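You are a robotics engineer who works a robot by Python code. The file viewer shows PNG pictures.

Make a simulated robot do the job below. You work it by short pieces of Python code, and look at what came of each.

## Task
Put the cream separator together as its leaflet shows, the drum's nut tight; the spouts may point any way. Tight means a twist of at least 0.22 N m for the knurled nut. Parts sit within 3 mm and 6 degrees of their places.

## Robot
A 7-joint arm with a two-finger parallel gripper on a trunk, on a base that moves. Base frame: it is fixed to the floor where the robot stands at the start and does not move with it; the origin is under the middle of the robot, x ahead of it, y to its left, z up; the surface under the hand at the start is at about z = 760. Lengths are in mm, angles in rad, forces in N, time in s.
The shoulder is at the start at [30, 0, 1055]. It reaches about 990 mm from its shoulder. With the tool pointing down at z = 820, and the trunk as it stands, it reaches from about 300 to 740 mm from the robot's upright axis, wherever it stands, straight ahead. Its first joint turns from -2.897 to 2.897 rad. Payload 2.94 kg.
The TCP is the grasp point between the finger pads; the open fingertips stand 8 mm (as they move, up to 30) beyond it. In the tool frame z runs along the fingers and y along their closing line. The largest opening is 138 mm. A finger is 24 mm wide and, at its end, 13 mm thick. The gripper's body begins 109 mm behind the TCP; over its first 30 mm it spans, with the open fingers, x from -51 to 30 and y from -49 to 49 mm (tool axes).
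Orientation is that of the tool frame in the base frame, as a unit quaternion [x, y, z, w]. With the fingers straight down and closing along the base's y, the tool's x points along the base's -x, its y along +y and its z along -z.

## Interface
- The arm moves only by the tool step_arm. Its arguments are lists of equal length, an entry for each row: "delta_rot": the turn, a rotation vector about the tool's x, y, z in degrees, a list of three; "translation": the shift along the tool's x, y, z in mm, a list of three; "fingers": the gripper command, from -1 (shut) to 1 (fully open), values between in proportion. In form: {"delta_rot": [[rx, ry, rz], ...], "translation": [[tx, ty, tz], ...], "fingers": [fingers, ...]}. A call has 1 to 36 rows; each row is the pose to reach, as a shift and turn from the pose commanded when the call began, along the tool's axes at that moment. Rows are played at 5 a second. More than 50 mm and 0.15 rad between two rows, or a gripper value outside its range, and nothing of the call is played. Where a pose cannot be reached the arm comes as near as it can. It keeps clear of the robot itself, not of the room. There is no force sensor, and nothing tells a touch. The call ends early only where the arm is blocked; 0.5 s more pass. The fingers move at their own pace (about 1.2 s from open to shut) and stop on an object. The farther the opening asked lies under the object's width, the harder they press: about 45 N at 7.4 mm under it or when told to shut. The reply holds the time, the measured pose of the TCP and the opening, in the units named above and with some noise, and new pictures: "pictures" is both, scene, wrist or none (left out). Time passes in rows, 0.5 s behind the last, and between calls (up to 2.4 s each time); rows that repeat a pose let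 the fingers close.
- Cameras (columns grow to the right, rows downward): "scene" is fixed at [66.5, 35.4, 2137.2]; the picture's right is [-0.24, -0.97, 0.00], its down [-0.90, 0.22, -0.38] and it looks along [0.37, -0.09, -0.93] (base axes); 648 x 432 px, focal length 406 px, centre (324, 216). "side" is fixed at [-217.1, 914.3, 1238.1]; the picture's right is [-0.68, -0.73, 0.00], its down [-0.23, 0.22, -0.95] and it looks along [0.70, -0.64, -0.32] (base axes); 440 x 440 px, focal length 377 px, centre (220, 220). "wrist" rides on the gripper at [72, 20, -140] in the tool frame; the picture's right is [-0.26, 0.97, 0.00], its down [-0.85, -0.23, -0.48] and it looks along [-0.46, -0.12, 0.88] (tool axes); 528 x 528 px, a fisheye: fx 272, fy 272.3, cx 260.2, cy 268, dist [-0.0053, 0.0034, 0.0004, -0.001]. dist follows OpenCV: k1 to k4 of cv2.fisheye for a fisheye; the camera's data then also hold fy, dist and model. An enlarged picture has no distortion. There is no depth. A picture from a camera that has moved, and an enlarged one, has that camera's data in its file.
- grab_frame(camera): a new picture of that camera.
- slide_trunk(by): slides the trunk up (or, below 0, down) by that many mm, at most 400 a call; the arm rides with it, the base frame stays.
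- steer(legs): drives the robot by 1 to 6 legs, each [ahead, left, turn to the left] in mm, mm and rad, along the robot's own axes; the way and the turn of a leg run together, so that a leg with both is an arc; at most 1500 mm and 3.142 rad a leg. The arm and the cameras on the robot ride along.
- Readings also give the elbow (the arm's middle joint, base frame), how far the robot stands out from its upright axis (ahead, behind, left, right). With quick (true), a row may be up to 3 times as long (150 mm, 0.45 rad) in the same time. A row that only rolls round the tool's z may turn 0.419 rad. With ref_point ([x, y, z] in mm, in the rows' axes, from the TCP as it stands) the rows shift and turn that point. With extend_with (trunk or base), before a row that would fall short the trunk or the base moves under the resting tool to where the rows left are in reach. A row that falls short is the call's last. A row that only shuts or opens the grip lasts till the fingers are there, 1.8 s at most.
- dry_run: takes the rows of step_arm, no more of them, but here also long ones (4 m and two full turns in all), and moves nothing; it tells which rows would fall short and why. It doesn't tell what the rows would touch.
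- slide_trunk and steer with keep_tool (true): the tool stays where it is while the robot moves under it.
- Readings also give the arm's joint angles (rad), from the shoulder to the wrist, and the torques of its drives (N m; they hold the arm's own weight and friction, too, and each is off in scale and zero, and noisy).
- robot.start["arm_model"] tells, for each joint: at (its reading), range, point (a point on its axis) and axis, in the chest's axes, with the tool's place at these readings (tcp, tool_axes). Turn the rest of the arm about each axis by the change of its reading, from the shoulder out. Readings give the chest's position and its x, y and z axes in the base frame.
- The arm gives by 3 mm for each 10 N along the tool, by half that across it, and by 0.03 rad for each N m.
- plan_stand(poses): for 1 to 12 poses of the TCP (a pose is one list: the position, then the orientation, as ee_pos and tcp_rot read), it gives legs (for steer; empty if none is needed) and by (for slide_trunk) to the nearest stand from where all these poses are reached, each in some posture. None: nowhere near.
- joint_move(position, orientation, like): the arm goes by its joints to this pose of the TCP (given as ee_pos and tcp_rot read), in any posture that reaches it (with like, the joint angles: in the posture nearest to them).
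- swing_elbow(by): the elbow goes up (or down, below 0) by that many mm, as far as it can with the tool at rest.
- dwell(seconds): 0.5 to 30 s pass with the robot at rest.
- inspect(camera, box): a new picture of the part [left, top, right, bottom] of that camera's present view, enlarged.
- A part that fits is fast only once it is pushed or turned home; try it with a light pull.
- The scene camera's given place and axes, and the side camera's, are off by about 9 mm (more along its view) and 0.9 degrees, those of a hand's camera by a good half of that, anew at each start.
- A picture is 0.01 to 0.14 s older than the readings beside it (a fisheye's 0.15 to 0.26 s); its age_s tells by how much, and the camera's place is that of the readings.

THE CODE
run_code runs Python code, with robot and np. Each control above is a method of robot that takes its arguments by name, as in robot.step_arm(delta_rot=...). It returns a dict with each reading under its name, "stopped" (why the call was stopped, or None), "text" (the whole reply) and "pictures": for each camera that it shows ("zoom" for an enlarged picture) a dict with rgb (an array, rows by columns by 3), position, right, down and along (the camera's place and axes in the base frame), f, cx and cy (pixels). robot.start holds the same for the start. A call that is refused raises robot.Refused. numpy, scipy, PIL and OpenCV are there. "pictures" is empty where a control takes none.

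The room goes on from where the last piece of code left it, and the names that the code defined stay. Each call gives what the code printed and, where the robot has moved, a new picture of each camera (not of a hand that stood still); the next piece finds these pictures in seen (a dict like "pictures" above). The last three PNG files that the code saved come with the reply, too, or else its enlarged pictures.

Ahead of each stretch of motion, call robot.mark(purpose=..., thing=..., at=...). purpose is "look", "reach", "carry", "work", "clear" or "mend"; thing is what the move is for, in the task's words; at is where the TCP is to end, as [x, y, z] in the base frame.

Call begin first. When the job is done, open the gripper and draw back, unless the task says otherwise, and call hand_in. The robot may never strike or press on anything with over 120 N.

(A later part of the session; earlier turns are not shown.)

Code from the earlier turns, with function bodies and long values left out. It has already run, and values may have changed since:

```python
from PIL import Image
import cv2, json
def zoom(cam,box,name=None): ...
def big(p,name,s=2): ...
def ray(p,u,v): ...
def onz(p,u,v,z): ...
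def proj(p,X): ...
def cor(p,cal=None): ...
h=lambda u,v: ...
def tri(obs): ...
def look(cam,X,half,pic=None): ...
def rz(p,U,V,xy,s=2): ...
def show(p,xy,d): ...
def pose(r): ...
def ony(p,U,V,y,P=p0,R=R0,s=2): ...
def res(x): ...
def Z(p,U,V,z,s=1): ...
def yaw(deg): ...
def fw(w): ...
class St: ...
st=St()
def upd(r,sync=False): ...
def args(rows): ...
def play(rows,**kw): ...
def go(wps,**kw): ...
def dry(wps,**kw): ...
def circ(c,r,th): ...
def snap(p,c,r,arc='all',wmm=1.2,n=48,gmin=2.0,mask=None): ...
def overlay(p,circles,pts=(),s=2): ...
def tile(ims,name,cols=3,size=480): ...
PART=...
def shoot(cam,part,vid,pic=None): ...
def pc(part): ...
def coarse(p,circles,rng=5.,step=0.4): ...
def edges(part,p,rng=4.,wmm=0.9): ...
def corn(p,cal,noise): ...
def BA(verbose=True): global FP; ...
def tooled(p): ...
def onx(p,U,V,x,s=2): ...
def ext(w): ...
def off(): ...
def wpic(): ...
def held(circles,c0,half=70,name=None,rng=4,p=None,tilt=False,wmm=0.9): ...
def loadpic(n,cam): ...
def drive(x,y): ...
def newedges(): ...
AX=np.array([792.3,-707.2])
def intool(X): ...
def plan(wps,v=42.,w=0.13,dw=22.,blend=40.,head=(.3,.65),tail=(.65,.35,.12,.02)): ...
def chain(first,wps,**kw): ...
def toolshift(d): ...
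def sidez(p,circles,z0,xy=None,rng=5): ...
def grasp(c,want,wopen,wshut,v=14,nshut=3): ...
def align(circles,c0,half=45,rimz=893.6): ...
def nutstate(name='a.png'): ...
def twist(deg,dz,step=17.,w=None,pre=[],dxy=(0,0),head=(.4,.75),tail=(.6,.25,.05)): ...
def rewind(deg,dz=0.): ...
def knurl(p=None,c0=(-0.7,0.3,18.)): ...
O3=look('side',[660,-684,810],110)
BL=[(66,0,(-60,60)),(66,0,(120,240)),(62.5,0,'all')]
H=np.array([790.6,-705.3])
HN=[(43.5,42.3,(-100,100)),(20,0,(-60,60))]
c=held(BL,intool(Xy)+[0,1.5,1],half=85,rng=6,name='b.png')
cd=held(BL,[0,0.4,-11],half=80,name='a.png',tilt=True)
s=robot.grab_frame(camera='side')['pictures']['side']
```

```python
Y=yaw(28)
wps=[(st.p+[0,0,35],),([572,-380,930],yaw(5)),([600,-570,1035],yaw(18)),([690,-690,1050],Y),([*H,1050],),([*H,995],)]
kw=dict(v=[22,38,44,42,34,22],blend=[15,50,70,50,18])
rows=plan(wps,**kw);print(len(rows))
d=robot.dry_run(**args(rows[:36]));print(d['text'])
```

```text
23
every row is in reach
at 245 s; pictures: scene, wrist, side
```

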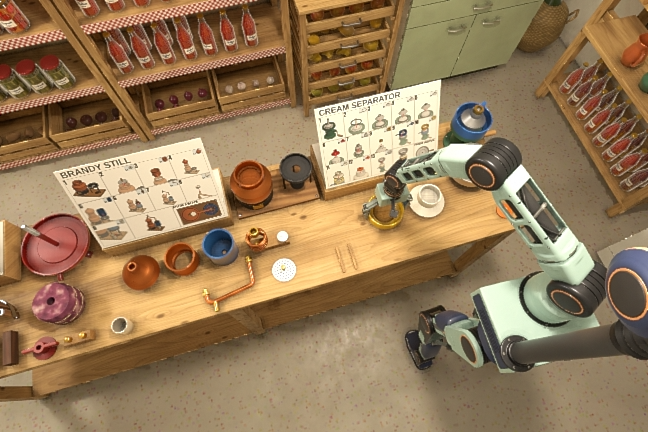

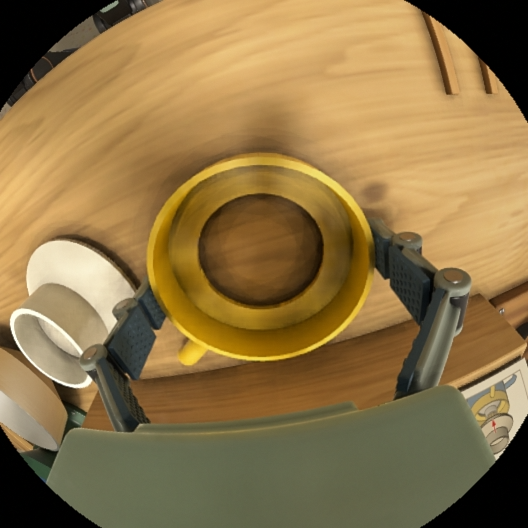

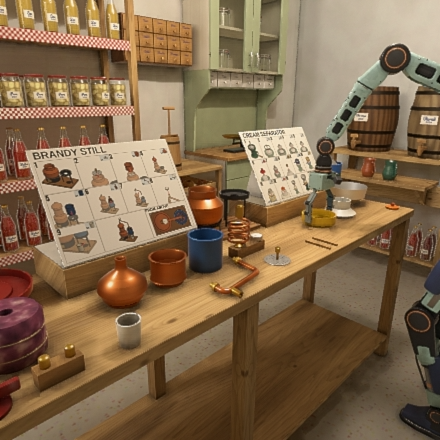

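```python
robot.mark(purpose='carry',thing='yellow spout',at=[790.6,-705.3,957.])
r=play(rows);print(r['text'])
c1=held(BL,cd,half=80,tilt=True,name='a.png')
big(wpic(),'w.png')
```

```text
t 249.9 pos [ 791.8 -705.4  994.1] yaw/tilt [28.38  0.   -0.  ] grip 131.6 cmd-meas [-1.2  0.1  0.9] stopped None
   q [0.209, 1.063, 0.133, 0.852, -0.124, 1.234, -0.599] tau [-0.29, -26.58, 0.14, -6.52, -0.1, 0.1, -0.1] base [100.4, -599.9, 0.0] chest [98.7, -601.7, 1202.6]
time_s: 249.9
ee_pos: [791.8, -705.4, 994.1]
tcp_rot: [-0.245, 0.969, 0.0, 0.0]
grip_width: 131.6
joint angles: [0.209, 1.063, 0.133, 0.852, -0.124, 1.234, -0.599]
joint torques: [-0.29, -26.58, 0.14, -6.52, -0.1, 0.1, -0.1]
elbow: [455.0, -665.9, 1347.7]
joints allow a turn about the tool's z of: [3.84, -2.618]
trunk travel left (down, up): [-424.0, 29.0]
robot x, y, heading: [100.4, -599.9, 0.0]
stands out: [747.0, 283.0, 283.0, 283.0]
chest position: [98.7, -601.7, 1202.6]
chest axes: [[1.0, -0.0008, -0.0001], [0.0008, 1.0, 0.0], [0.0001, 0.0, 1.0]]
in tool frame [  0.28   0.5  -10.14] tilt [-0.1 -0.3] median px 0.29
at 250 s; pictures: scene, wrist, side, a.png, w.png
```

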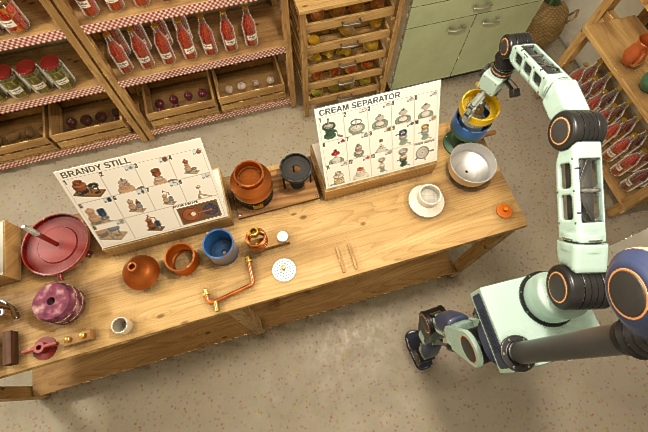

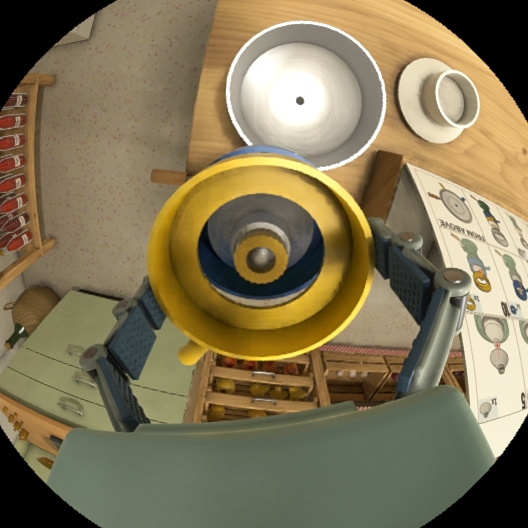

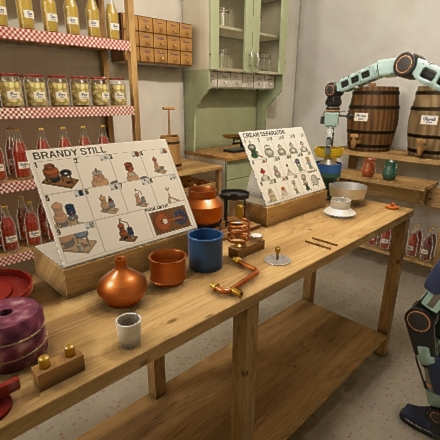

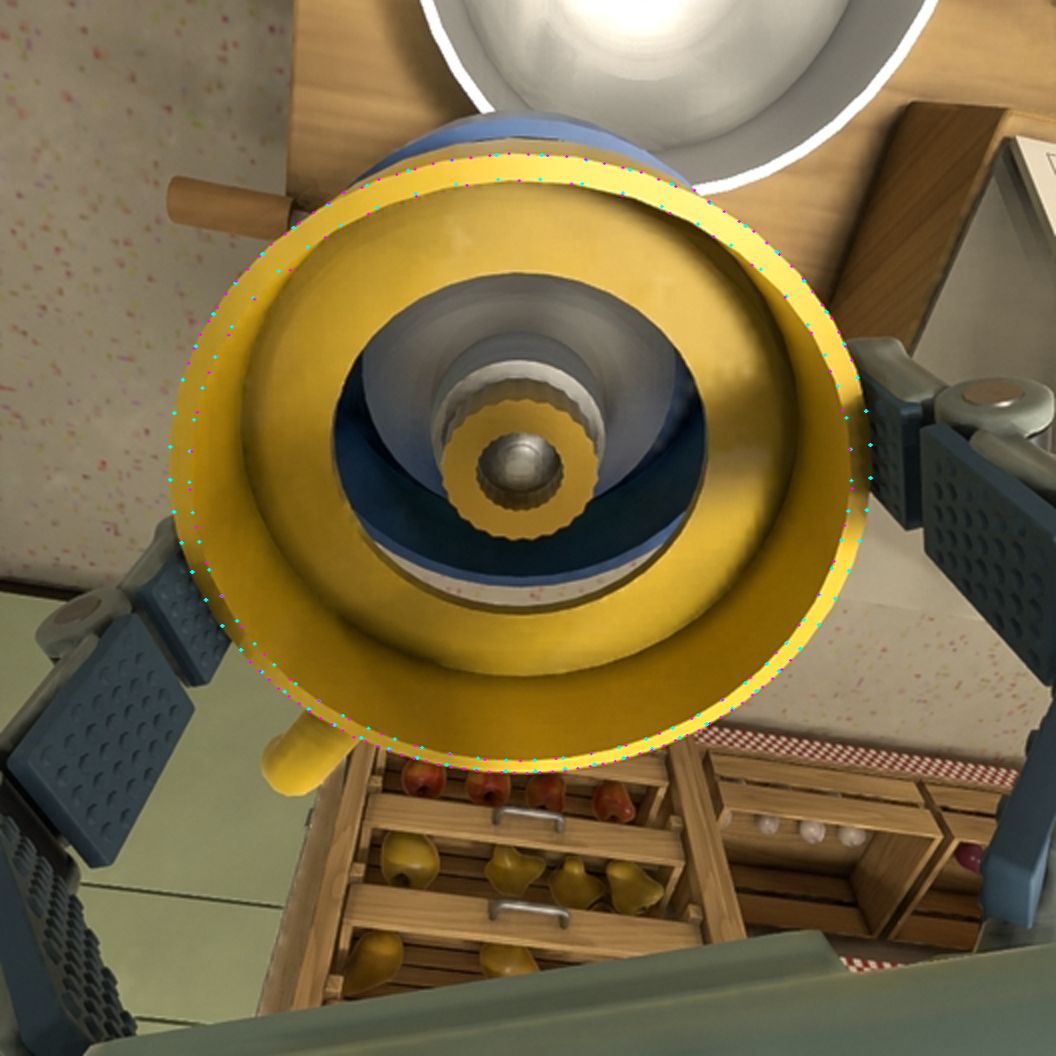

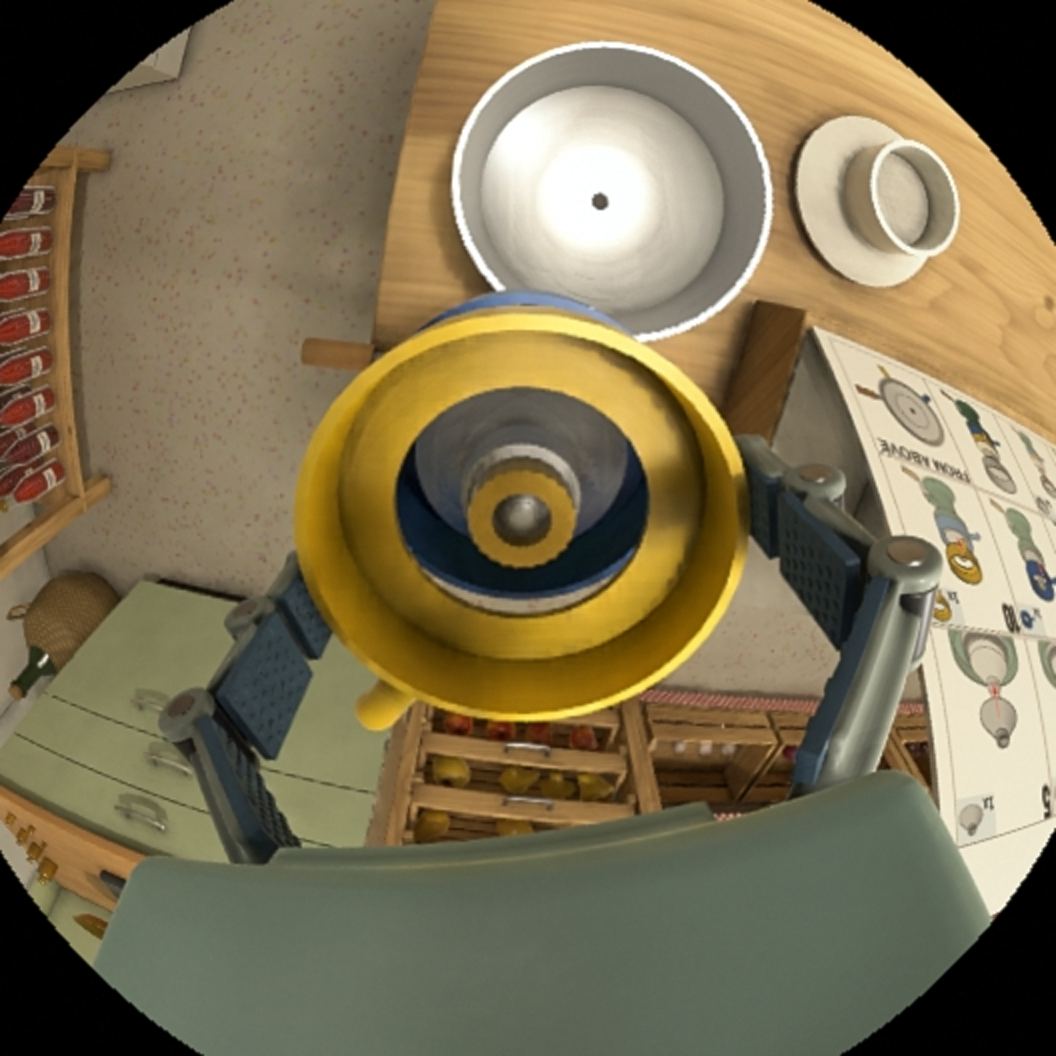

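```python
W0=wpic()
WB1=look('wrist',[659.7,-684.5,820],120,W0);WW1=look('wrist',[582.9,-495.6,800],90,W0)
Image.fromarray(WB1['rgb']).save('b.png');Image.fromarray(WW1['rgb']).save('c.png')
print(intool([*AX,971.3]))
cs=[(20,0,(120,240)),(66,36.4,(-20,20)),(66,36.4,(160,200)),(62.5,36.4,(-25,25)),(62.5,36.4,(170,190))]
c2=held(cs,intool([*AX,971.3])+[1.5,1.5,1],half=80,rng=4,name='a.png')
```

```text
[ 0.41561143 -1.82133664 22.8       ]
in tool frame [-1.72 -0.15 21.61] tilt [-0. -0.] median px 0.83
at 250 s; pictures: b.png, c.png, a.png
```

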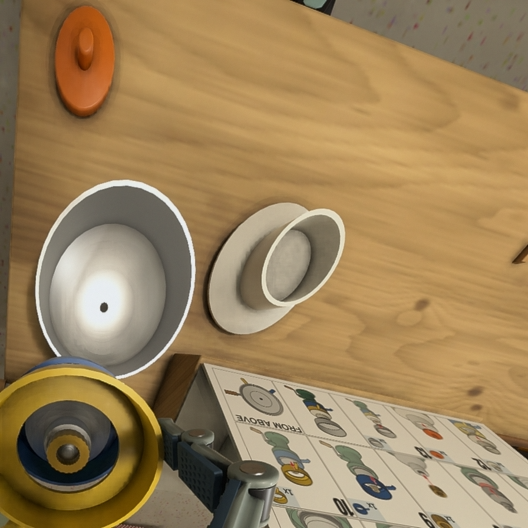

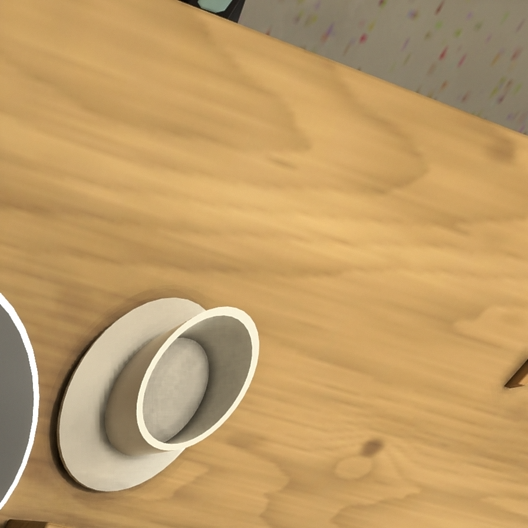

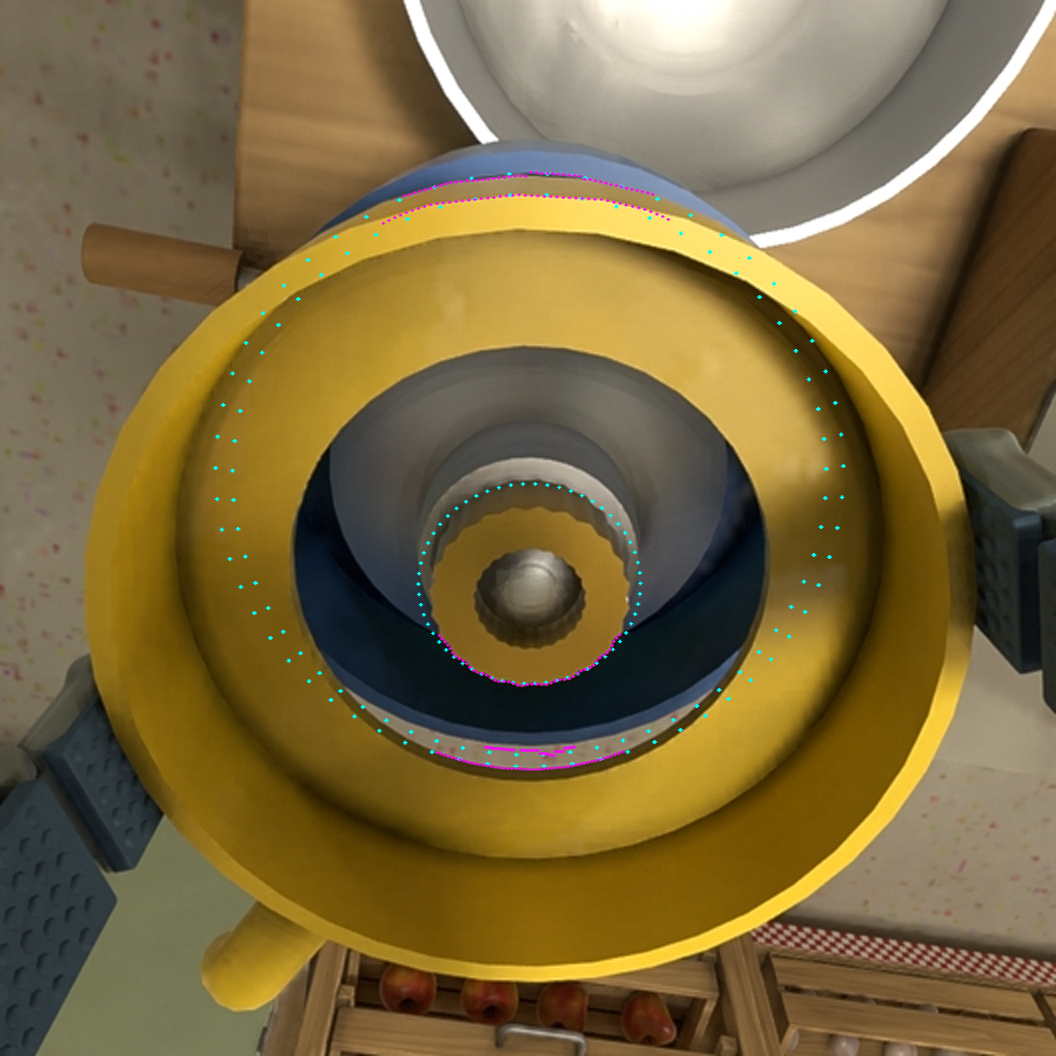

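```python
cs=[(20,0,(-60,60)),(66,36.4,(-20,20)),(66,36.4,(160,200)),(62.5,36.4,(-12,12)),(62.5,36.4,(165,195))]
c2=held(cs,[2.8,-0.2,22.3],half=80,rng=1,name='a.png',wmm=0.7)
```

```text
in tool frame [ 1.56  0.6  25.88] tilt [0. 0.] median px 0.35
at 250 s; pictures: a.png
```

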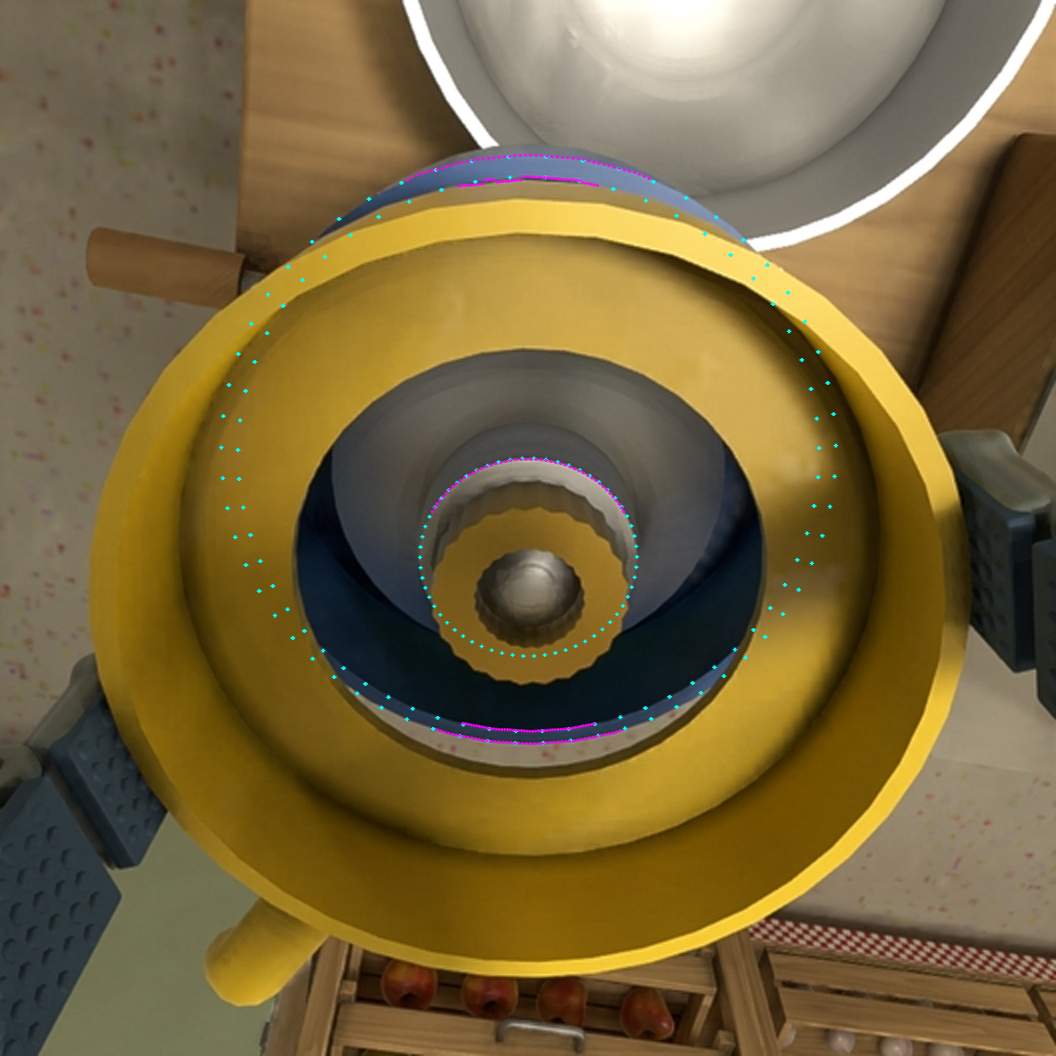

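```python
dz=c2[2]+36.4-(c1[2]+33)
d=np.r_[c2[:2]-c1[:2],0];print(d,dz)
r=go([(toolshift(d+[0,0,18]),),(toolshift(d+[0,0,dz+0.8]),)],v=[12,7],blend=5)
c3=held(BL,cd,half=80,tilt=True)
c4=held([(20,0,(-60,60)),(20,0,(-100,-70)),(20,0,(70,100))],c2-d-[0,0,dz],half=50,rng=2,name='a.png',wmm=0.7)
print(c3-c4)
Image.fromarray(look('side',[*AX,930],110)['rgb']).resize((880,880)).save('b.png')
big(wpic(),'w.png')
```

```text
[1.28361035 0.09966386 0.        ] 39.42352822086158
t 251.8 pos [ 791.3 -705.9  955.8] yaw/tilt [28.38  0.   -0.  ] grip 131.6 cmd-meas [-1.9  0.1 -1. ] stopped None
   q [0.211, 1.108, 0.131, 0.876, -0.126, 1.164, -0.599] tau [0.45, -24.26, 0.29, -5.89, -0.19, 0.27, -0.13] base [100.4, -599.9, 0.0] chest [98.5, -601.7, 1202.6]
in tool frame [  0.27   0.47 -10.12] tilt [-0.1 -0.3] median px 0.27
in tool frame [  0.41   0.42 -14.55] tilt [-0.  0.] median px 0.12
[-0.1415614   0.05354895  4.42634345]
at 252 s; pictures: scene, wrist, side, a.png, b.png, w.png
```

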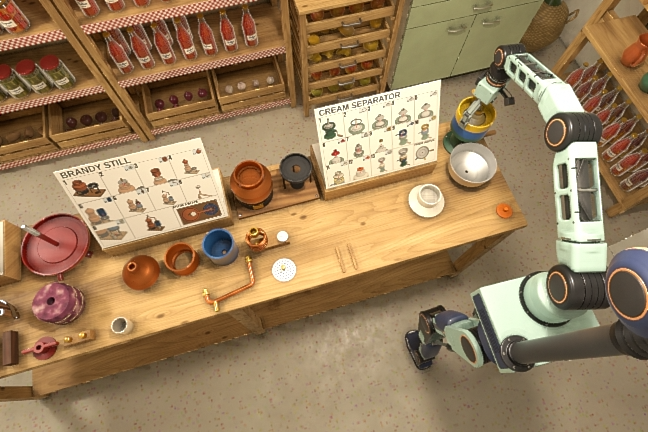

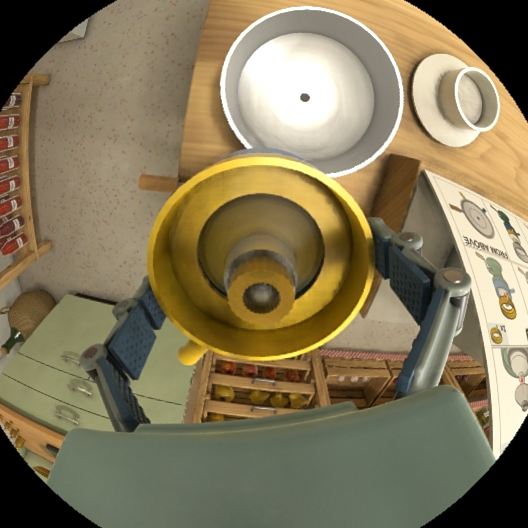

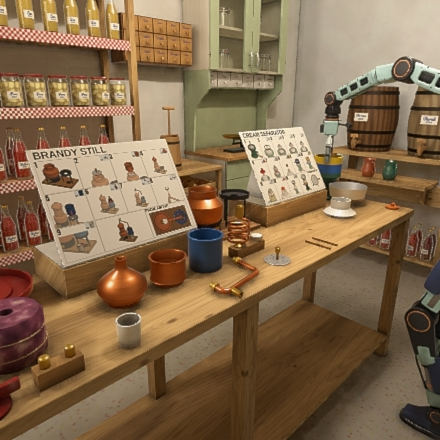

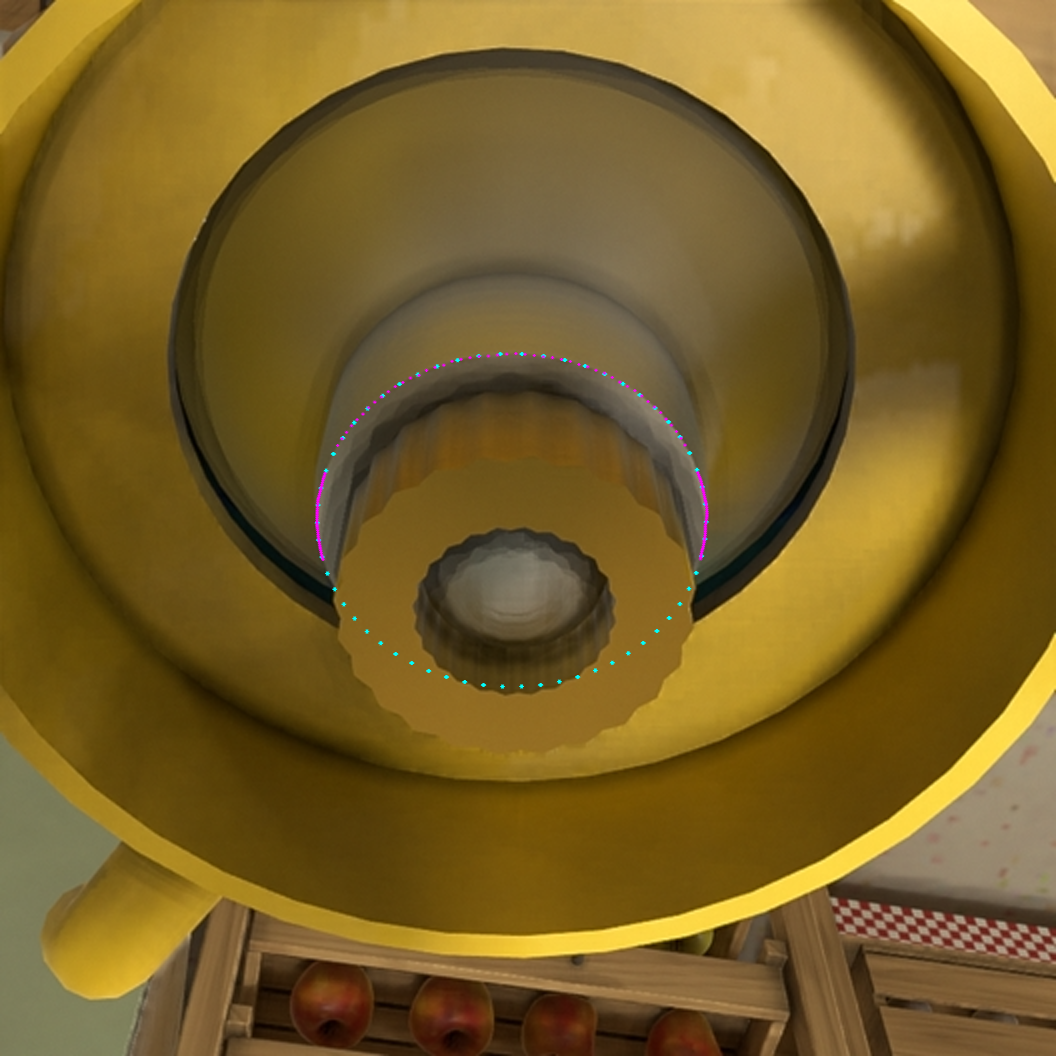

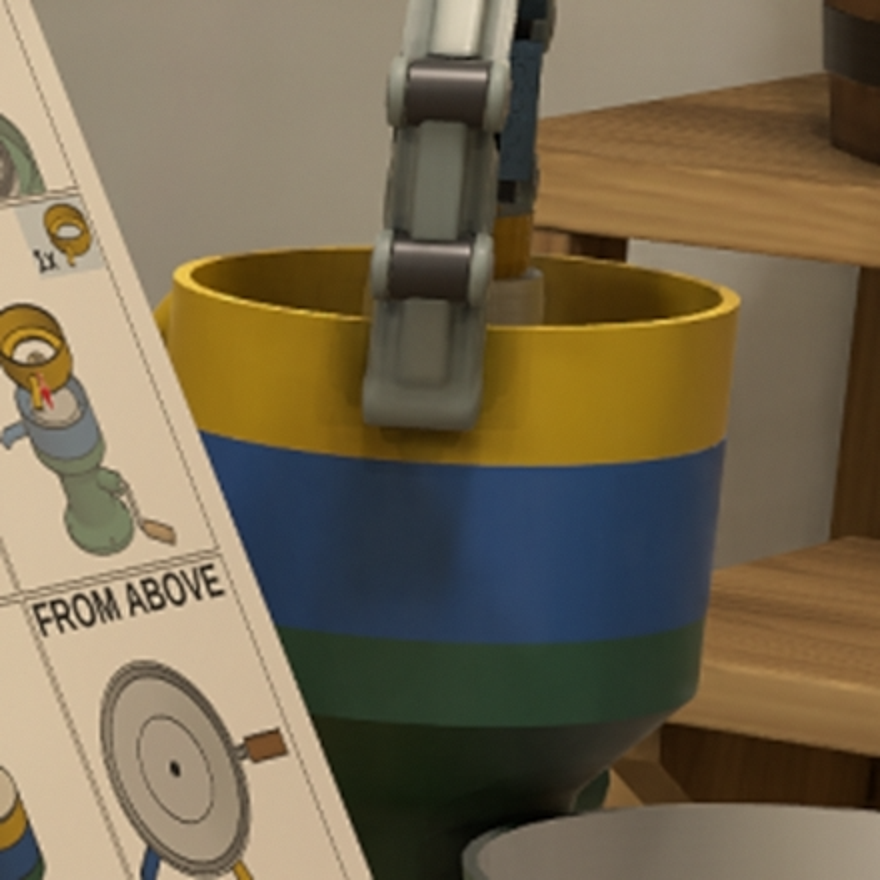

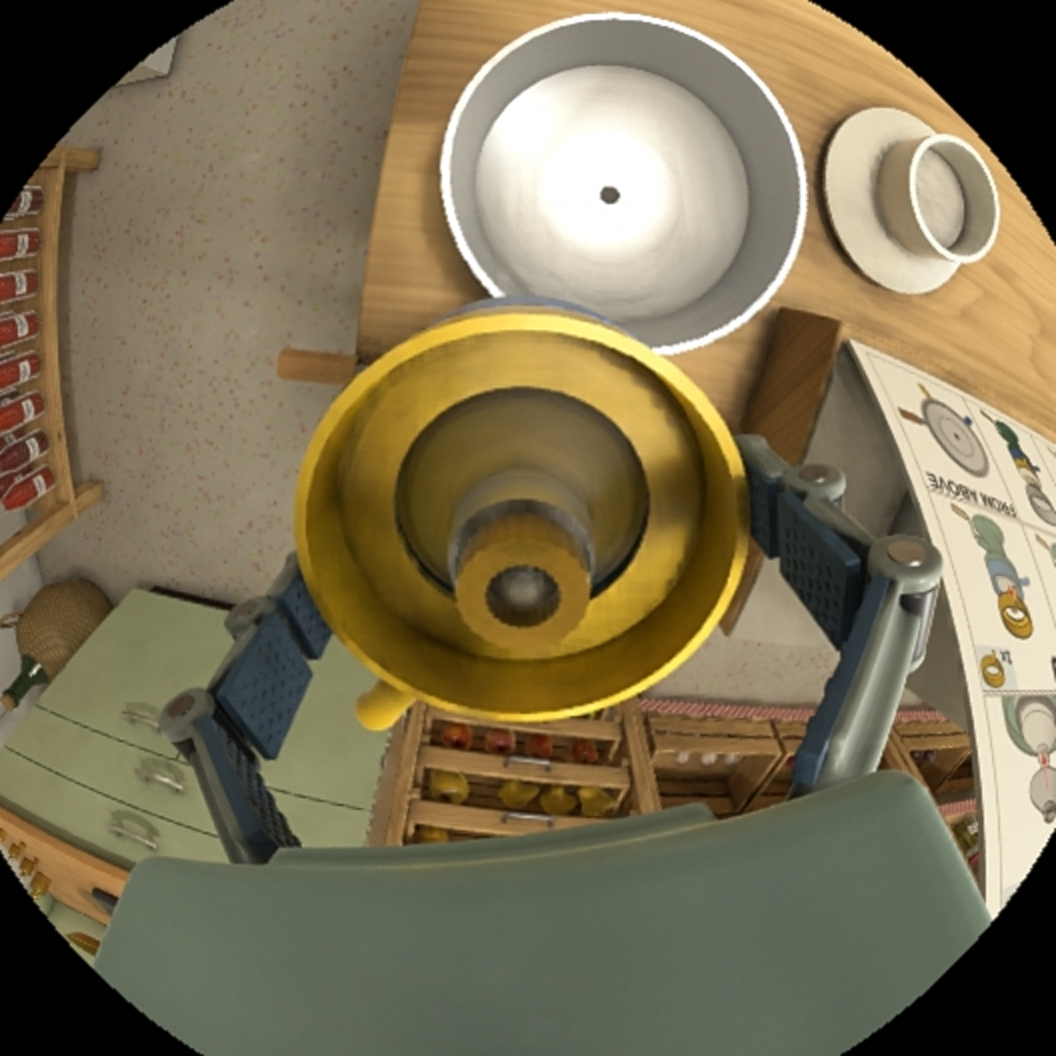

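```python
W1=wpic()
WB2=look('wrist',[659.7,-684.5,830],85,W1)
big(WB2,'a.png')
big(O3,'b.png')
print(PART['white'])
WC=np.array([582.9,-495.6,828.4])
p0=st.p.copy()
first=[(p0,st.R,138.)]*2
wps=[(p0+[0,0,62],None,138),([690,-670,1020],yaw(15),125),([590,-520,960],yaw(3),108),([*WC[:2],920],yaw(0),104),([*WC[:2],880],yaw(0),104)]
rows=chain(first,wps,v=[22,38,42,34,24],blend=[12,50,40,15])
print(len(rows),robot.dry_run(**args(rows))['text'])
```

```text
{'xy': array([ 582.88766053, -495.60004705]), 'half': 70, 'c': [[np.float64(40.0288961297359), np.float64(828.4163902931035), 'all'], [np.float64(35.717740350387864), np.float64(828.4169283770351), 'all']]}
19 every row is in reach
at 252 s; pictures: scene, wrist, side, a.png, b.png
```

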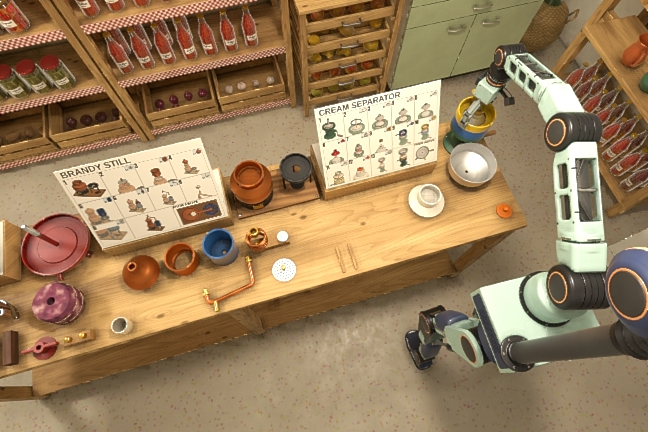

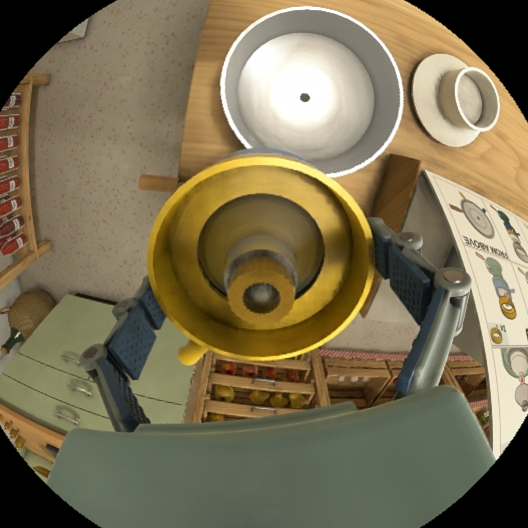

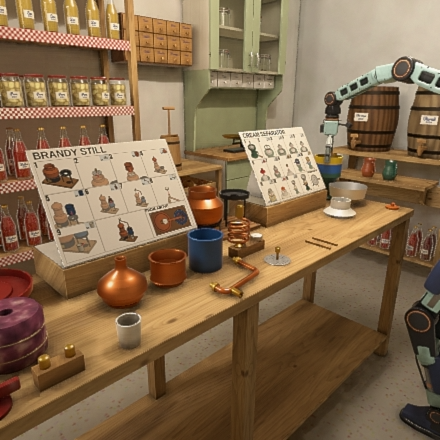

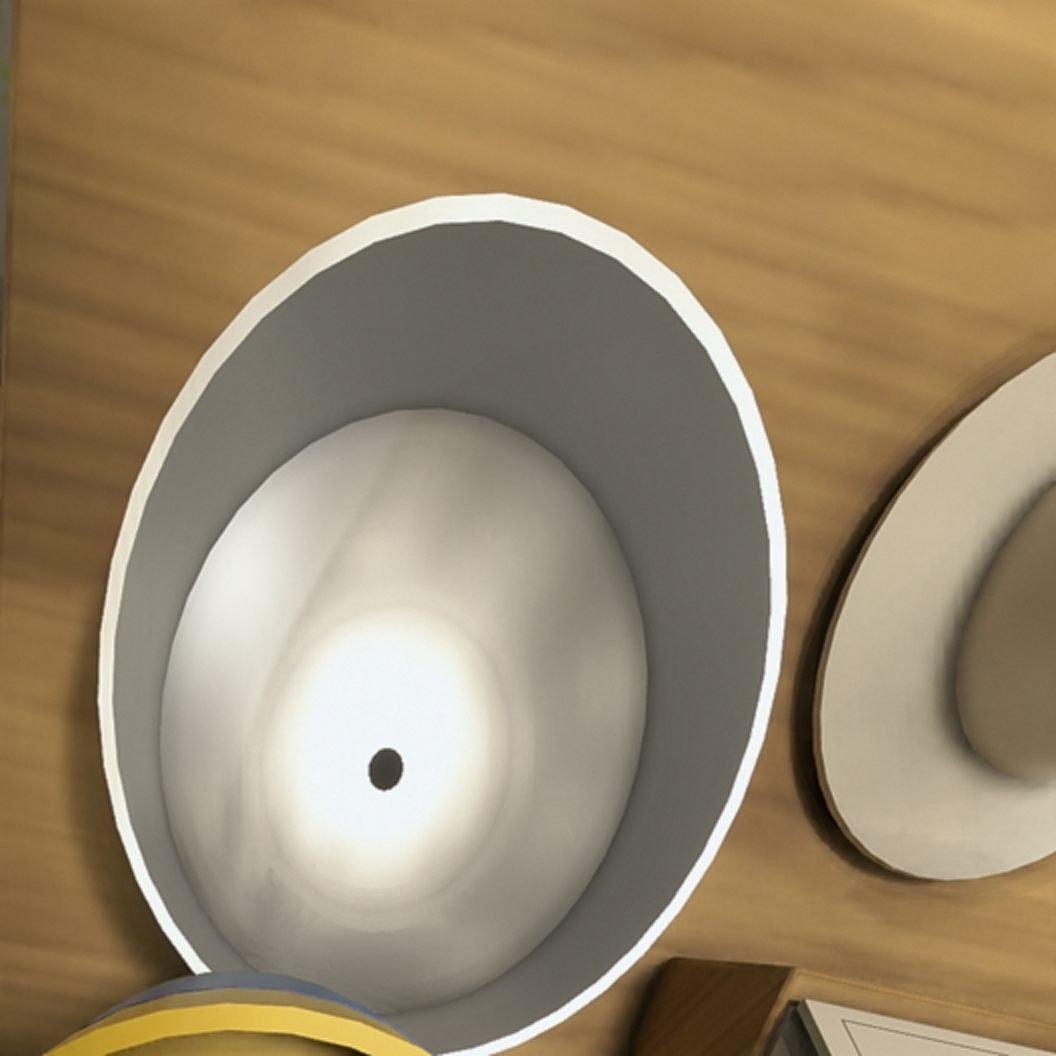

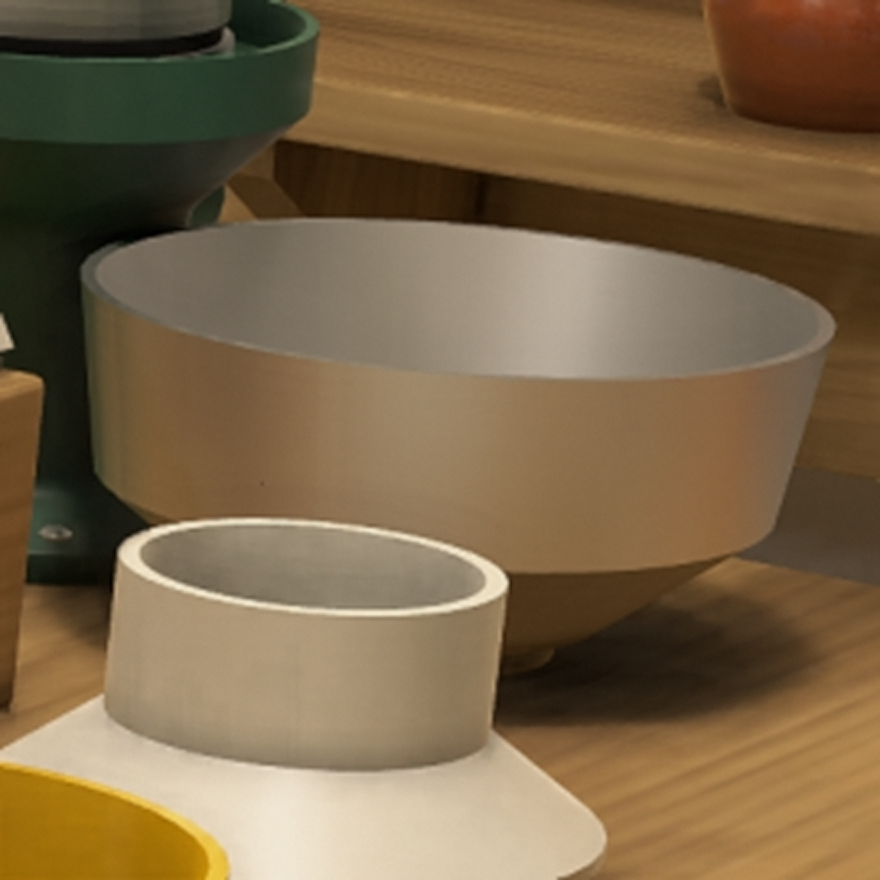

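```python
robot.mark(purpose='clear',thing='yellow spout',at=[float(p0[0]),float(p0[1]),float(p0[2]+62)])
k=next(i for i,x in enumerate(rows) if x[0][2]>p0[2]+56)+1
print(k,[x[0].round() for x in rows[:k+1]])
```

```text
6 [array([ 789., -706.,  955.]), array([ 789., -706.,  955.]), array([ 789., -706.,  961.]), array([ 789., -706.,  975.]), array([ 789., -706.,  997.]), array([ 781., -703., 1017.]), array([ 746., -690., 1018.])]
at 252 s; pictures: none, as the robot has not moved
```

```python
robot.mark(purpose='clear',thing='yellow spout',at=[float(p0[0]),float(p0[1]),float(p0[2]+58)])
r=play(chain(first,[(p0+[0,0,58],None,138)],v=24,tail=(.7,.3)))
robot.mark(purpose='reach',thing='white float chamber',at=[582.9,-495.6,827.])
r=go([([690,-670,1015],yaw(15),125),([590,-520,960],yaw(3),108),([581,-495,920],yaw(0),104),([581,-495,872],yaw(0),104)],v=[38,42,34,24],blend=[50,40,15],head=(.4,.75))
WN=[(40,0,'all'),(35.7,0,'all')]
cw=held(WN,intool(WC),half=60,rng=5,name='a.png')
big(wpic(),'w.png')
Image.fromarray(look('side',[*AX,930],110)['rgb']).resize((880,880)).save('b.png')
```

```text
t 253.8 pos [ 791.3 -706.4 1012.3] yaw/tilt [28.38  0.03  0.11] grip 138.1 cmd-meas [-1.9  0.6  0.5] stopped None
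   q [0.211, 1.04, 0.134, 0.841, -0.119, 1.267, -0.602] tau [-0.69, -26.08, 0.23, -6.34, -0.12, 0.16, -0.08] base [100.4, -599.9, 0.0] chest [98.6, -601.7, 1202.5]
t 257.1 pos [ 582.3 -495.   871.3] yaw/tilt [-0.11  0.11 -0.11] grip 103.7 cmd-meas [-1.3  0.   0.7] stopped None
   q [-0.19, 0.768, 0.047, 1.894, -0.07, 0.482, 0.288] tau [-0.34, -18.72, -0.01, -2.83, -0.14, -0.01, -0.07] base [100.4, -599.9, 0.0] chest [98.3, -599.2, 1202.8]
in tool frame [ 0.37  1.42 44.4 ] tilt [-0. -0.] median px 0.17
at 257 s; pictures: scene, wrist, side, a.png, w.png, b.png
```

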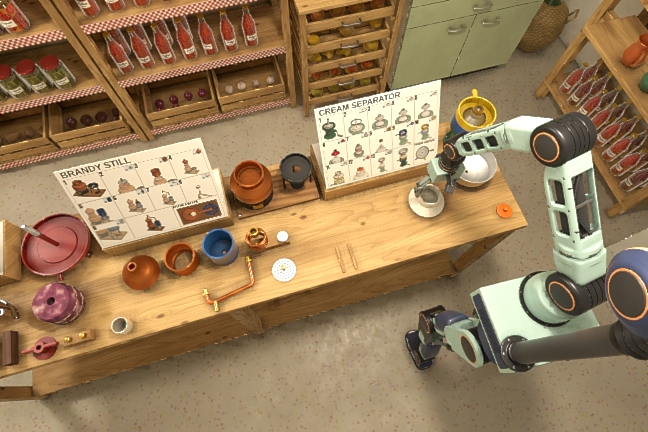

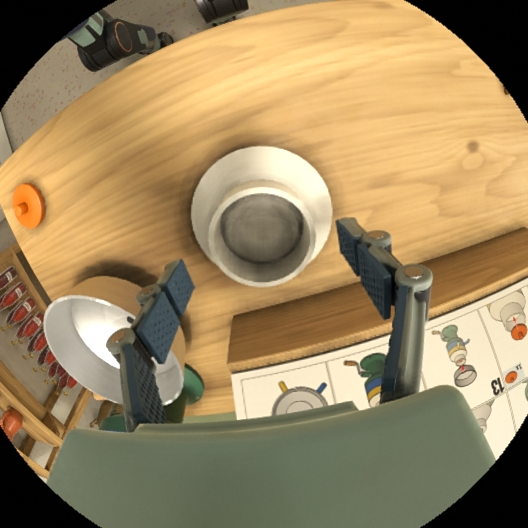

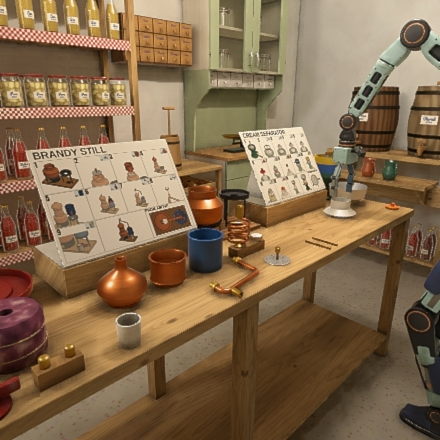

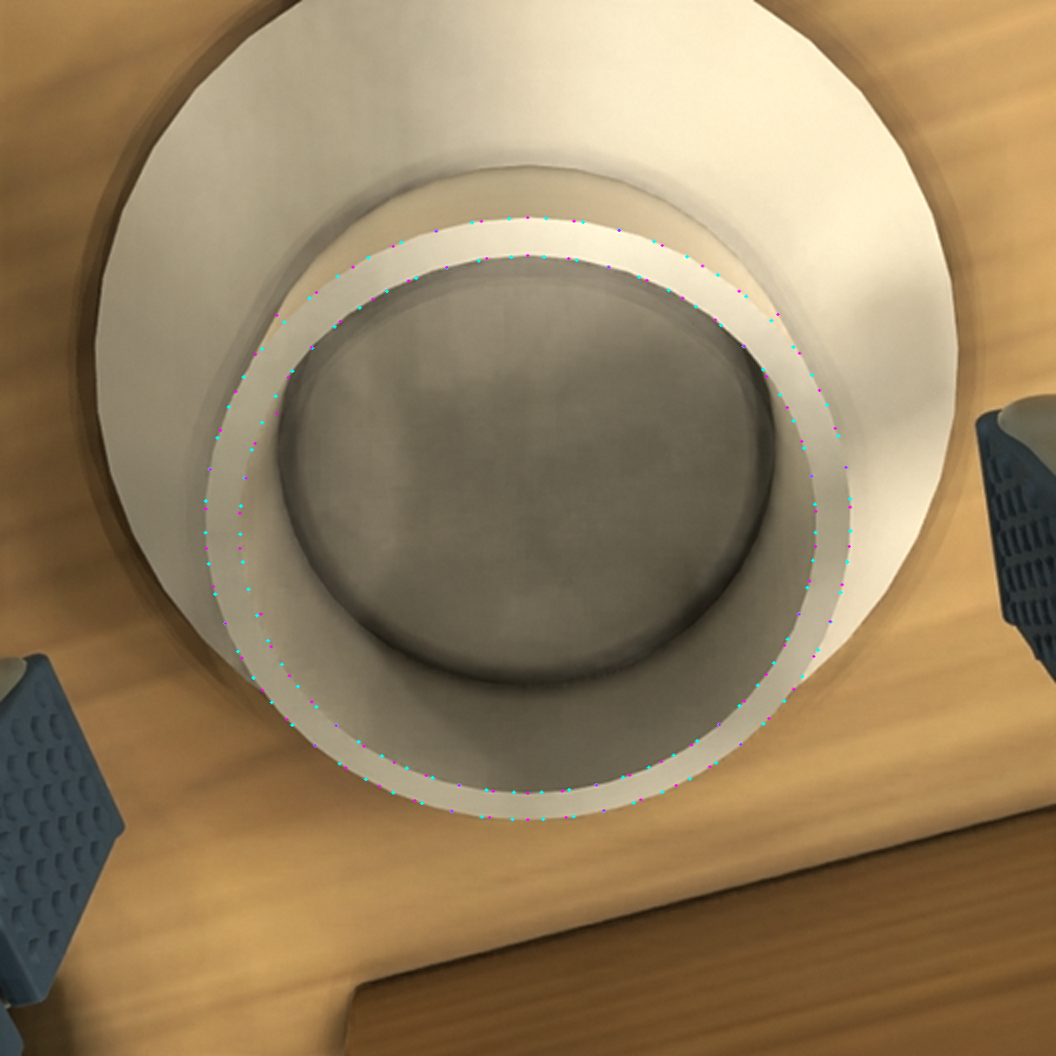

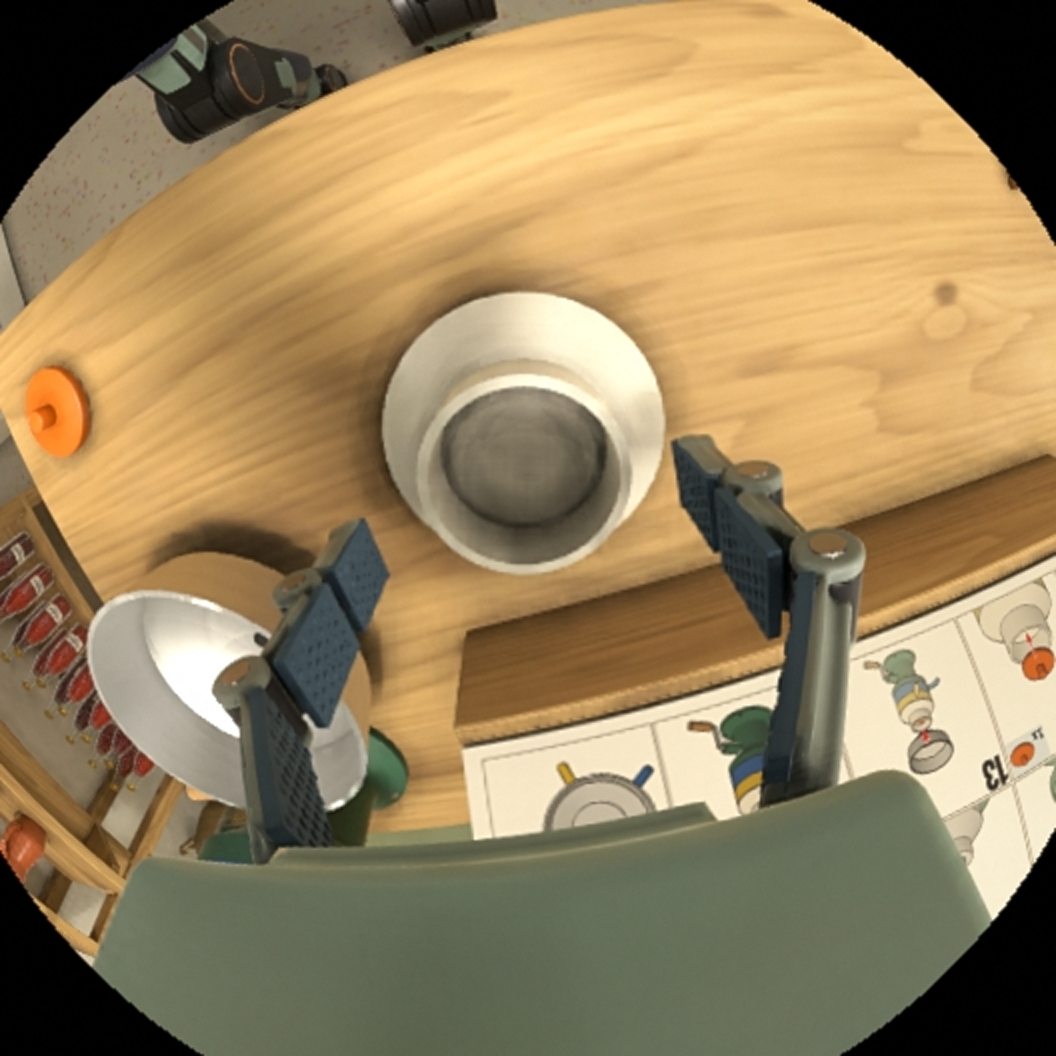

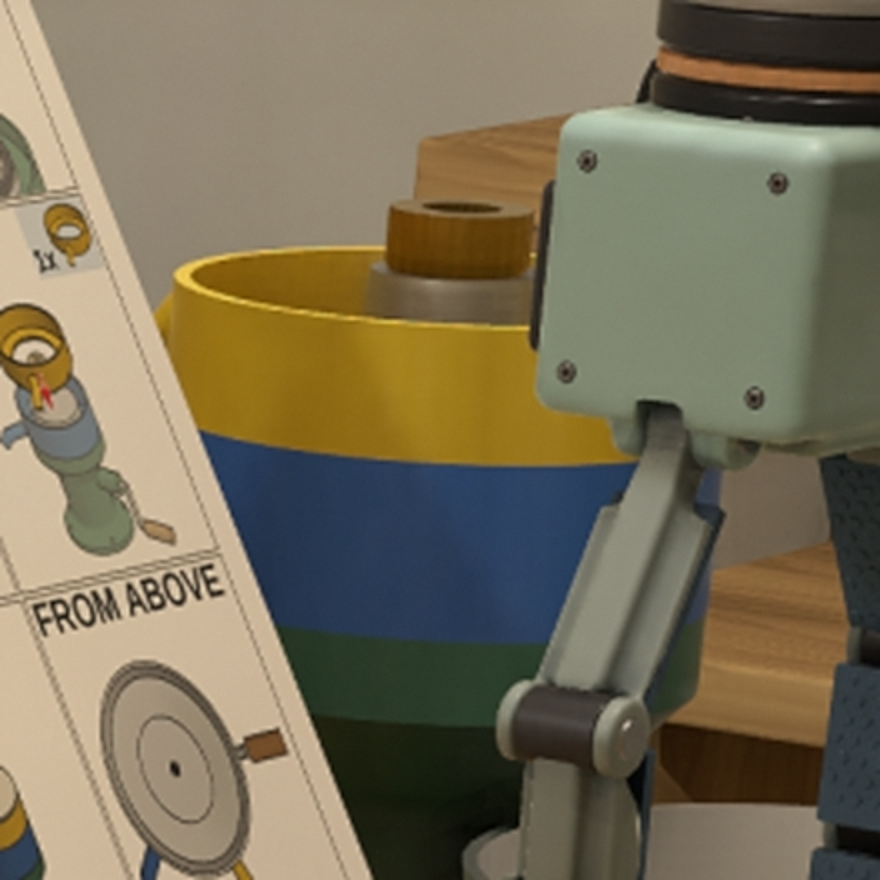

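```python
cf=held([(35.7,0,(60,300))],cw+[0,0,31],half=60,rng=3)
print('floor depth',cf-cw)
cs_=held([(66,0,(-110,110))],cw+[0,0,54],half=80,rng=3)
print('skirt edge',cs_-cw)
W2=wpic()
F1=look('wrist',[477.9,-763.1,775],40,W2);big(F1,'a.png')
L1=zoom('wrist',[410,290,528,408]);Image.fromarray(cv2.resize(L1['rgb'][::-1,::-1],None,fx=2,fy=2,interpolation=cv2.INTER_CUBIC)).save('b.png')
F2=look('side',[477.9,-763.1,775],45);big(F2,'c.png')
```

```text
in tool frame [-1.14  1.   78.6 ] tilt [-0. -0.] median px 0.37
floor depth [-1.51500532 -0.41980041 34.2058089 ]
in tool frame [ 0.33  1.37 98.71] tilt [ 0. -0.] median px 0.16
skirt edge [-3.79978657e-02 -4.90931276e-02  5.43112675e+01]
at 257 s; pictures: a.png, b.png, c.png
```

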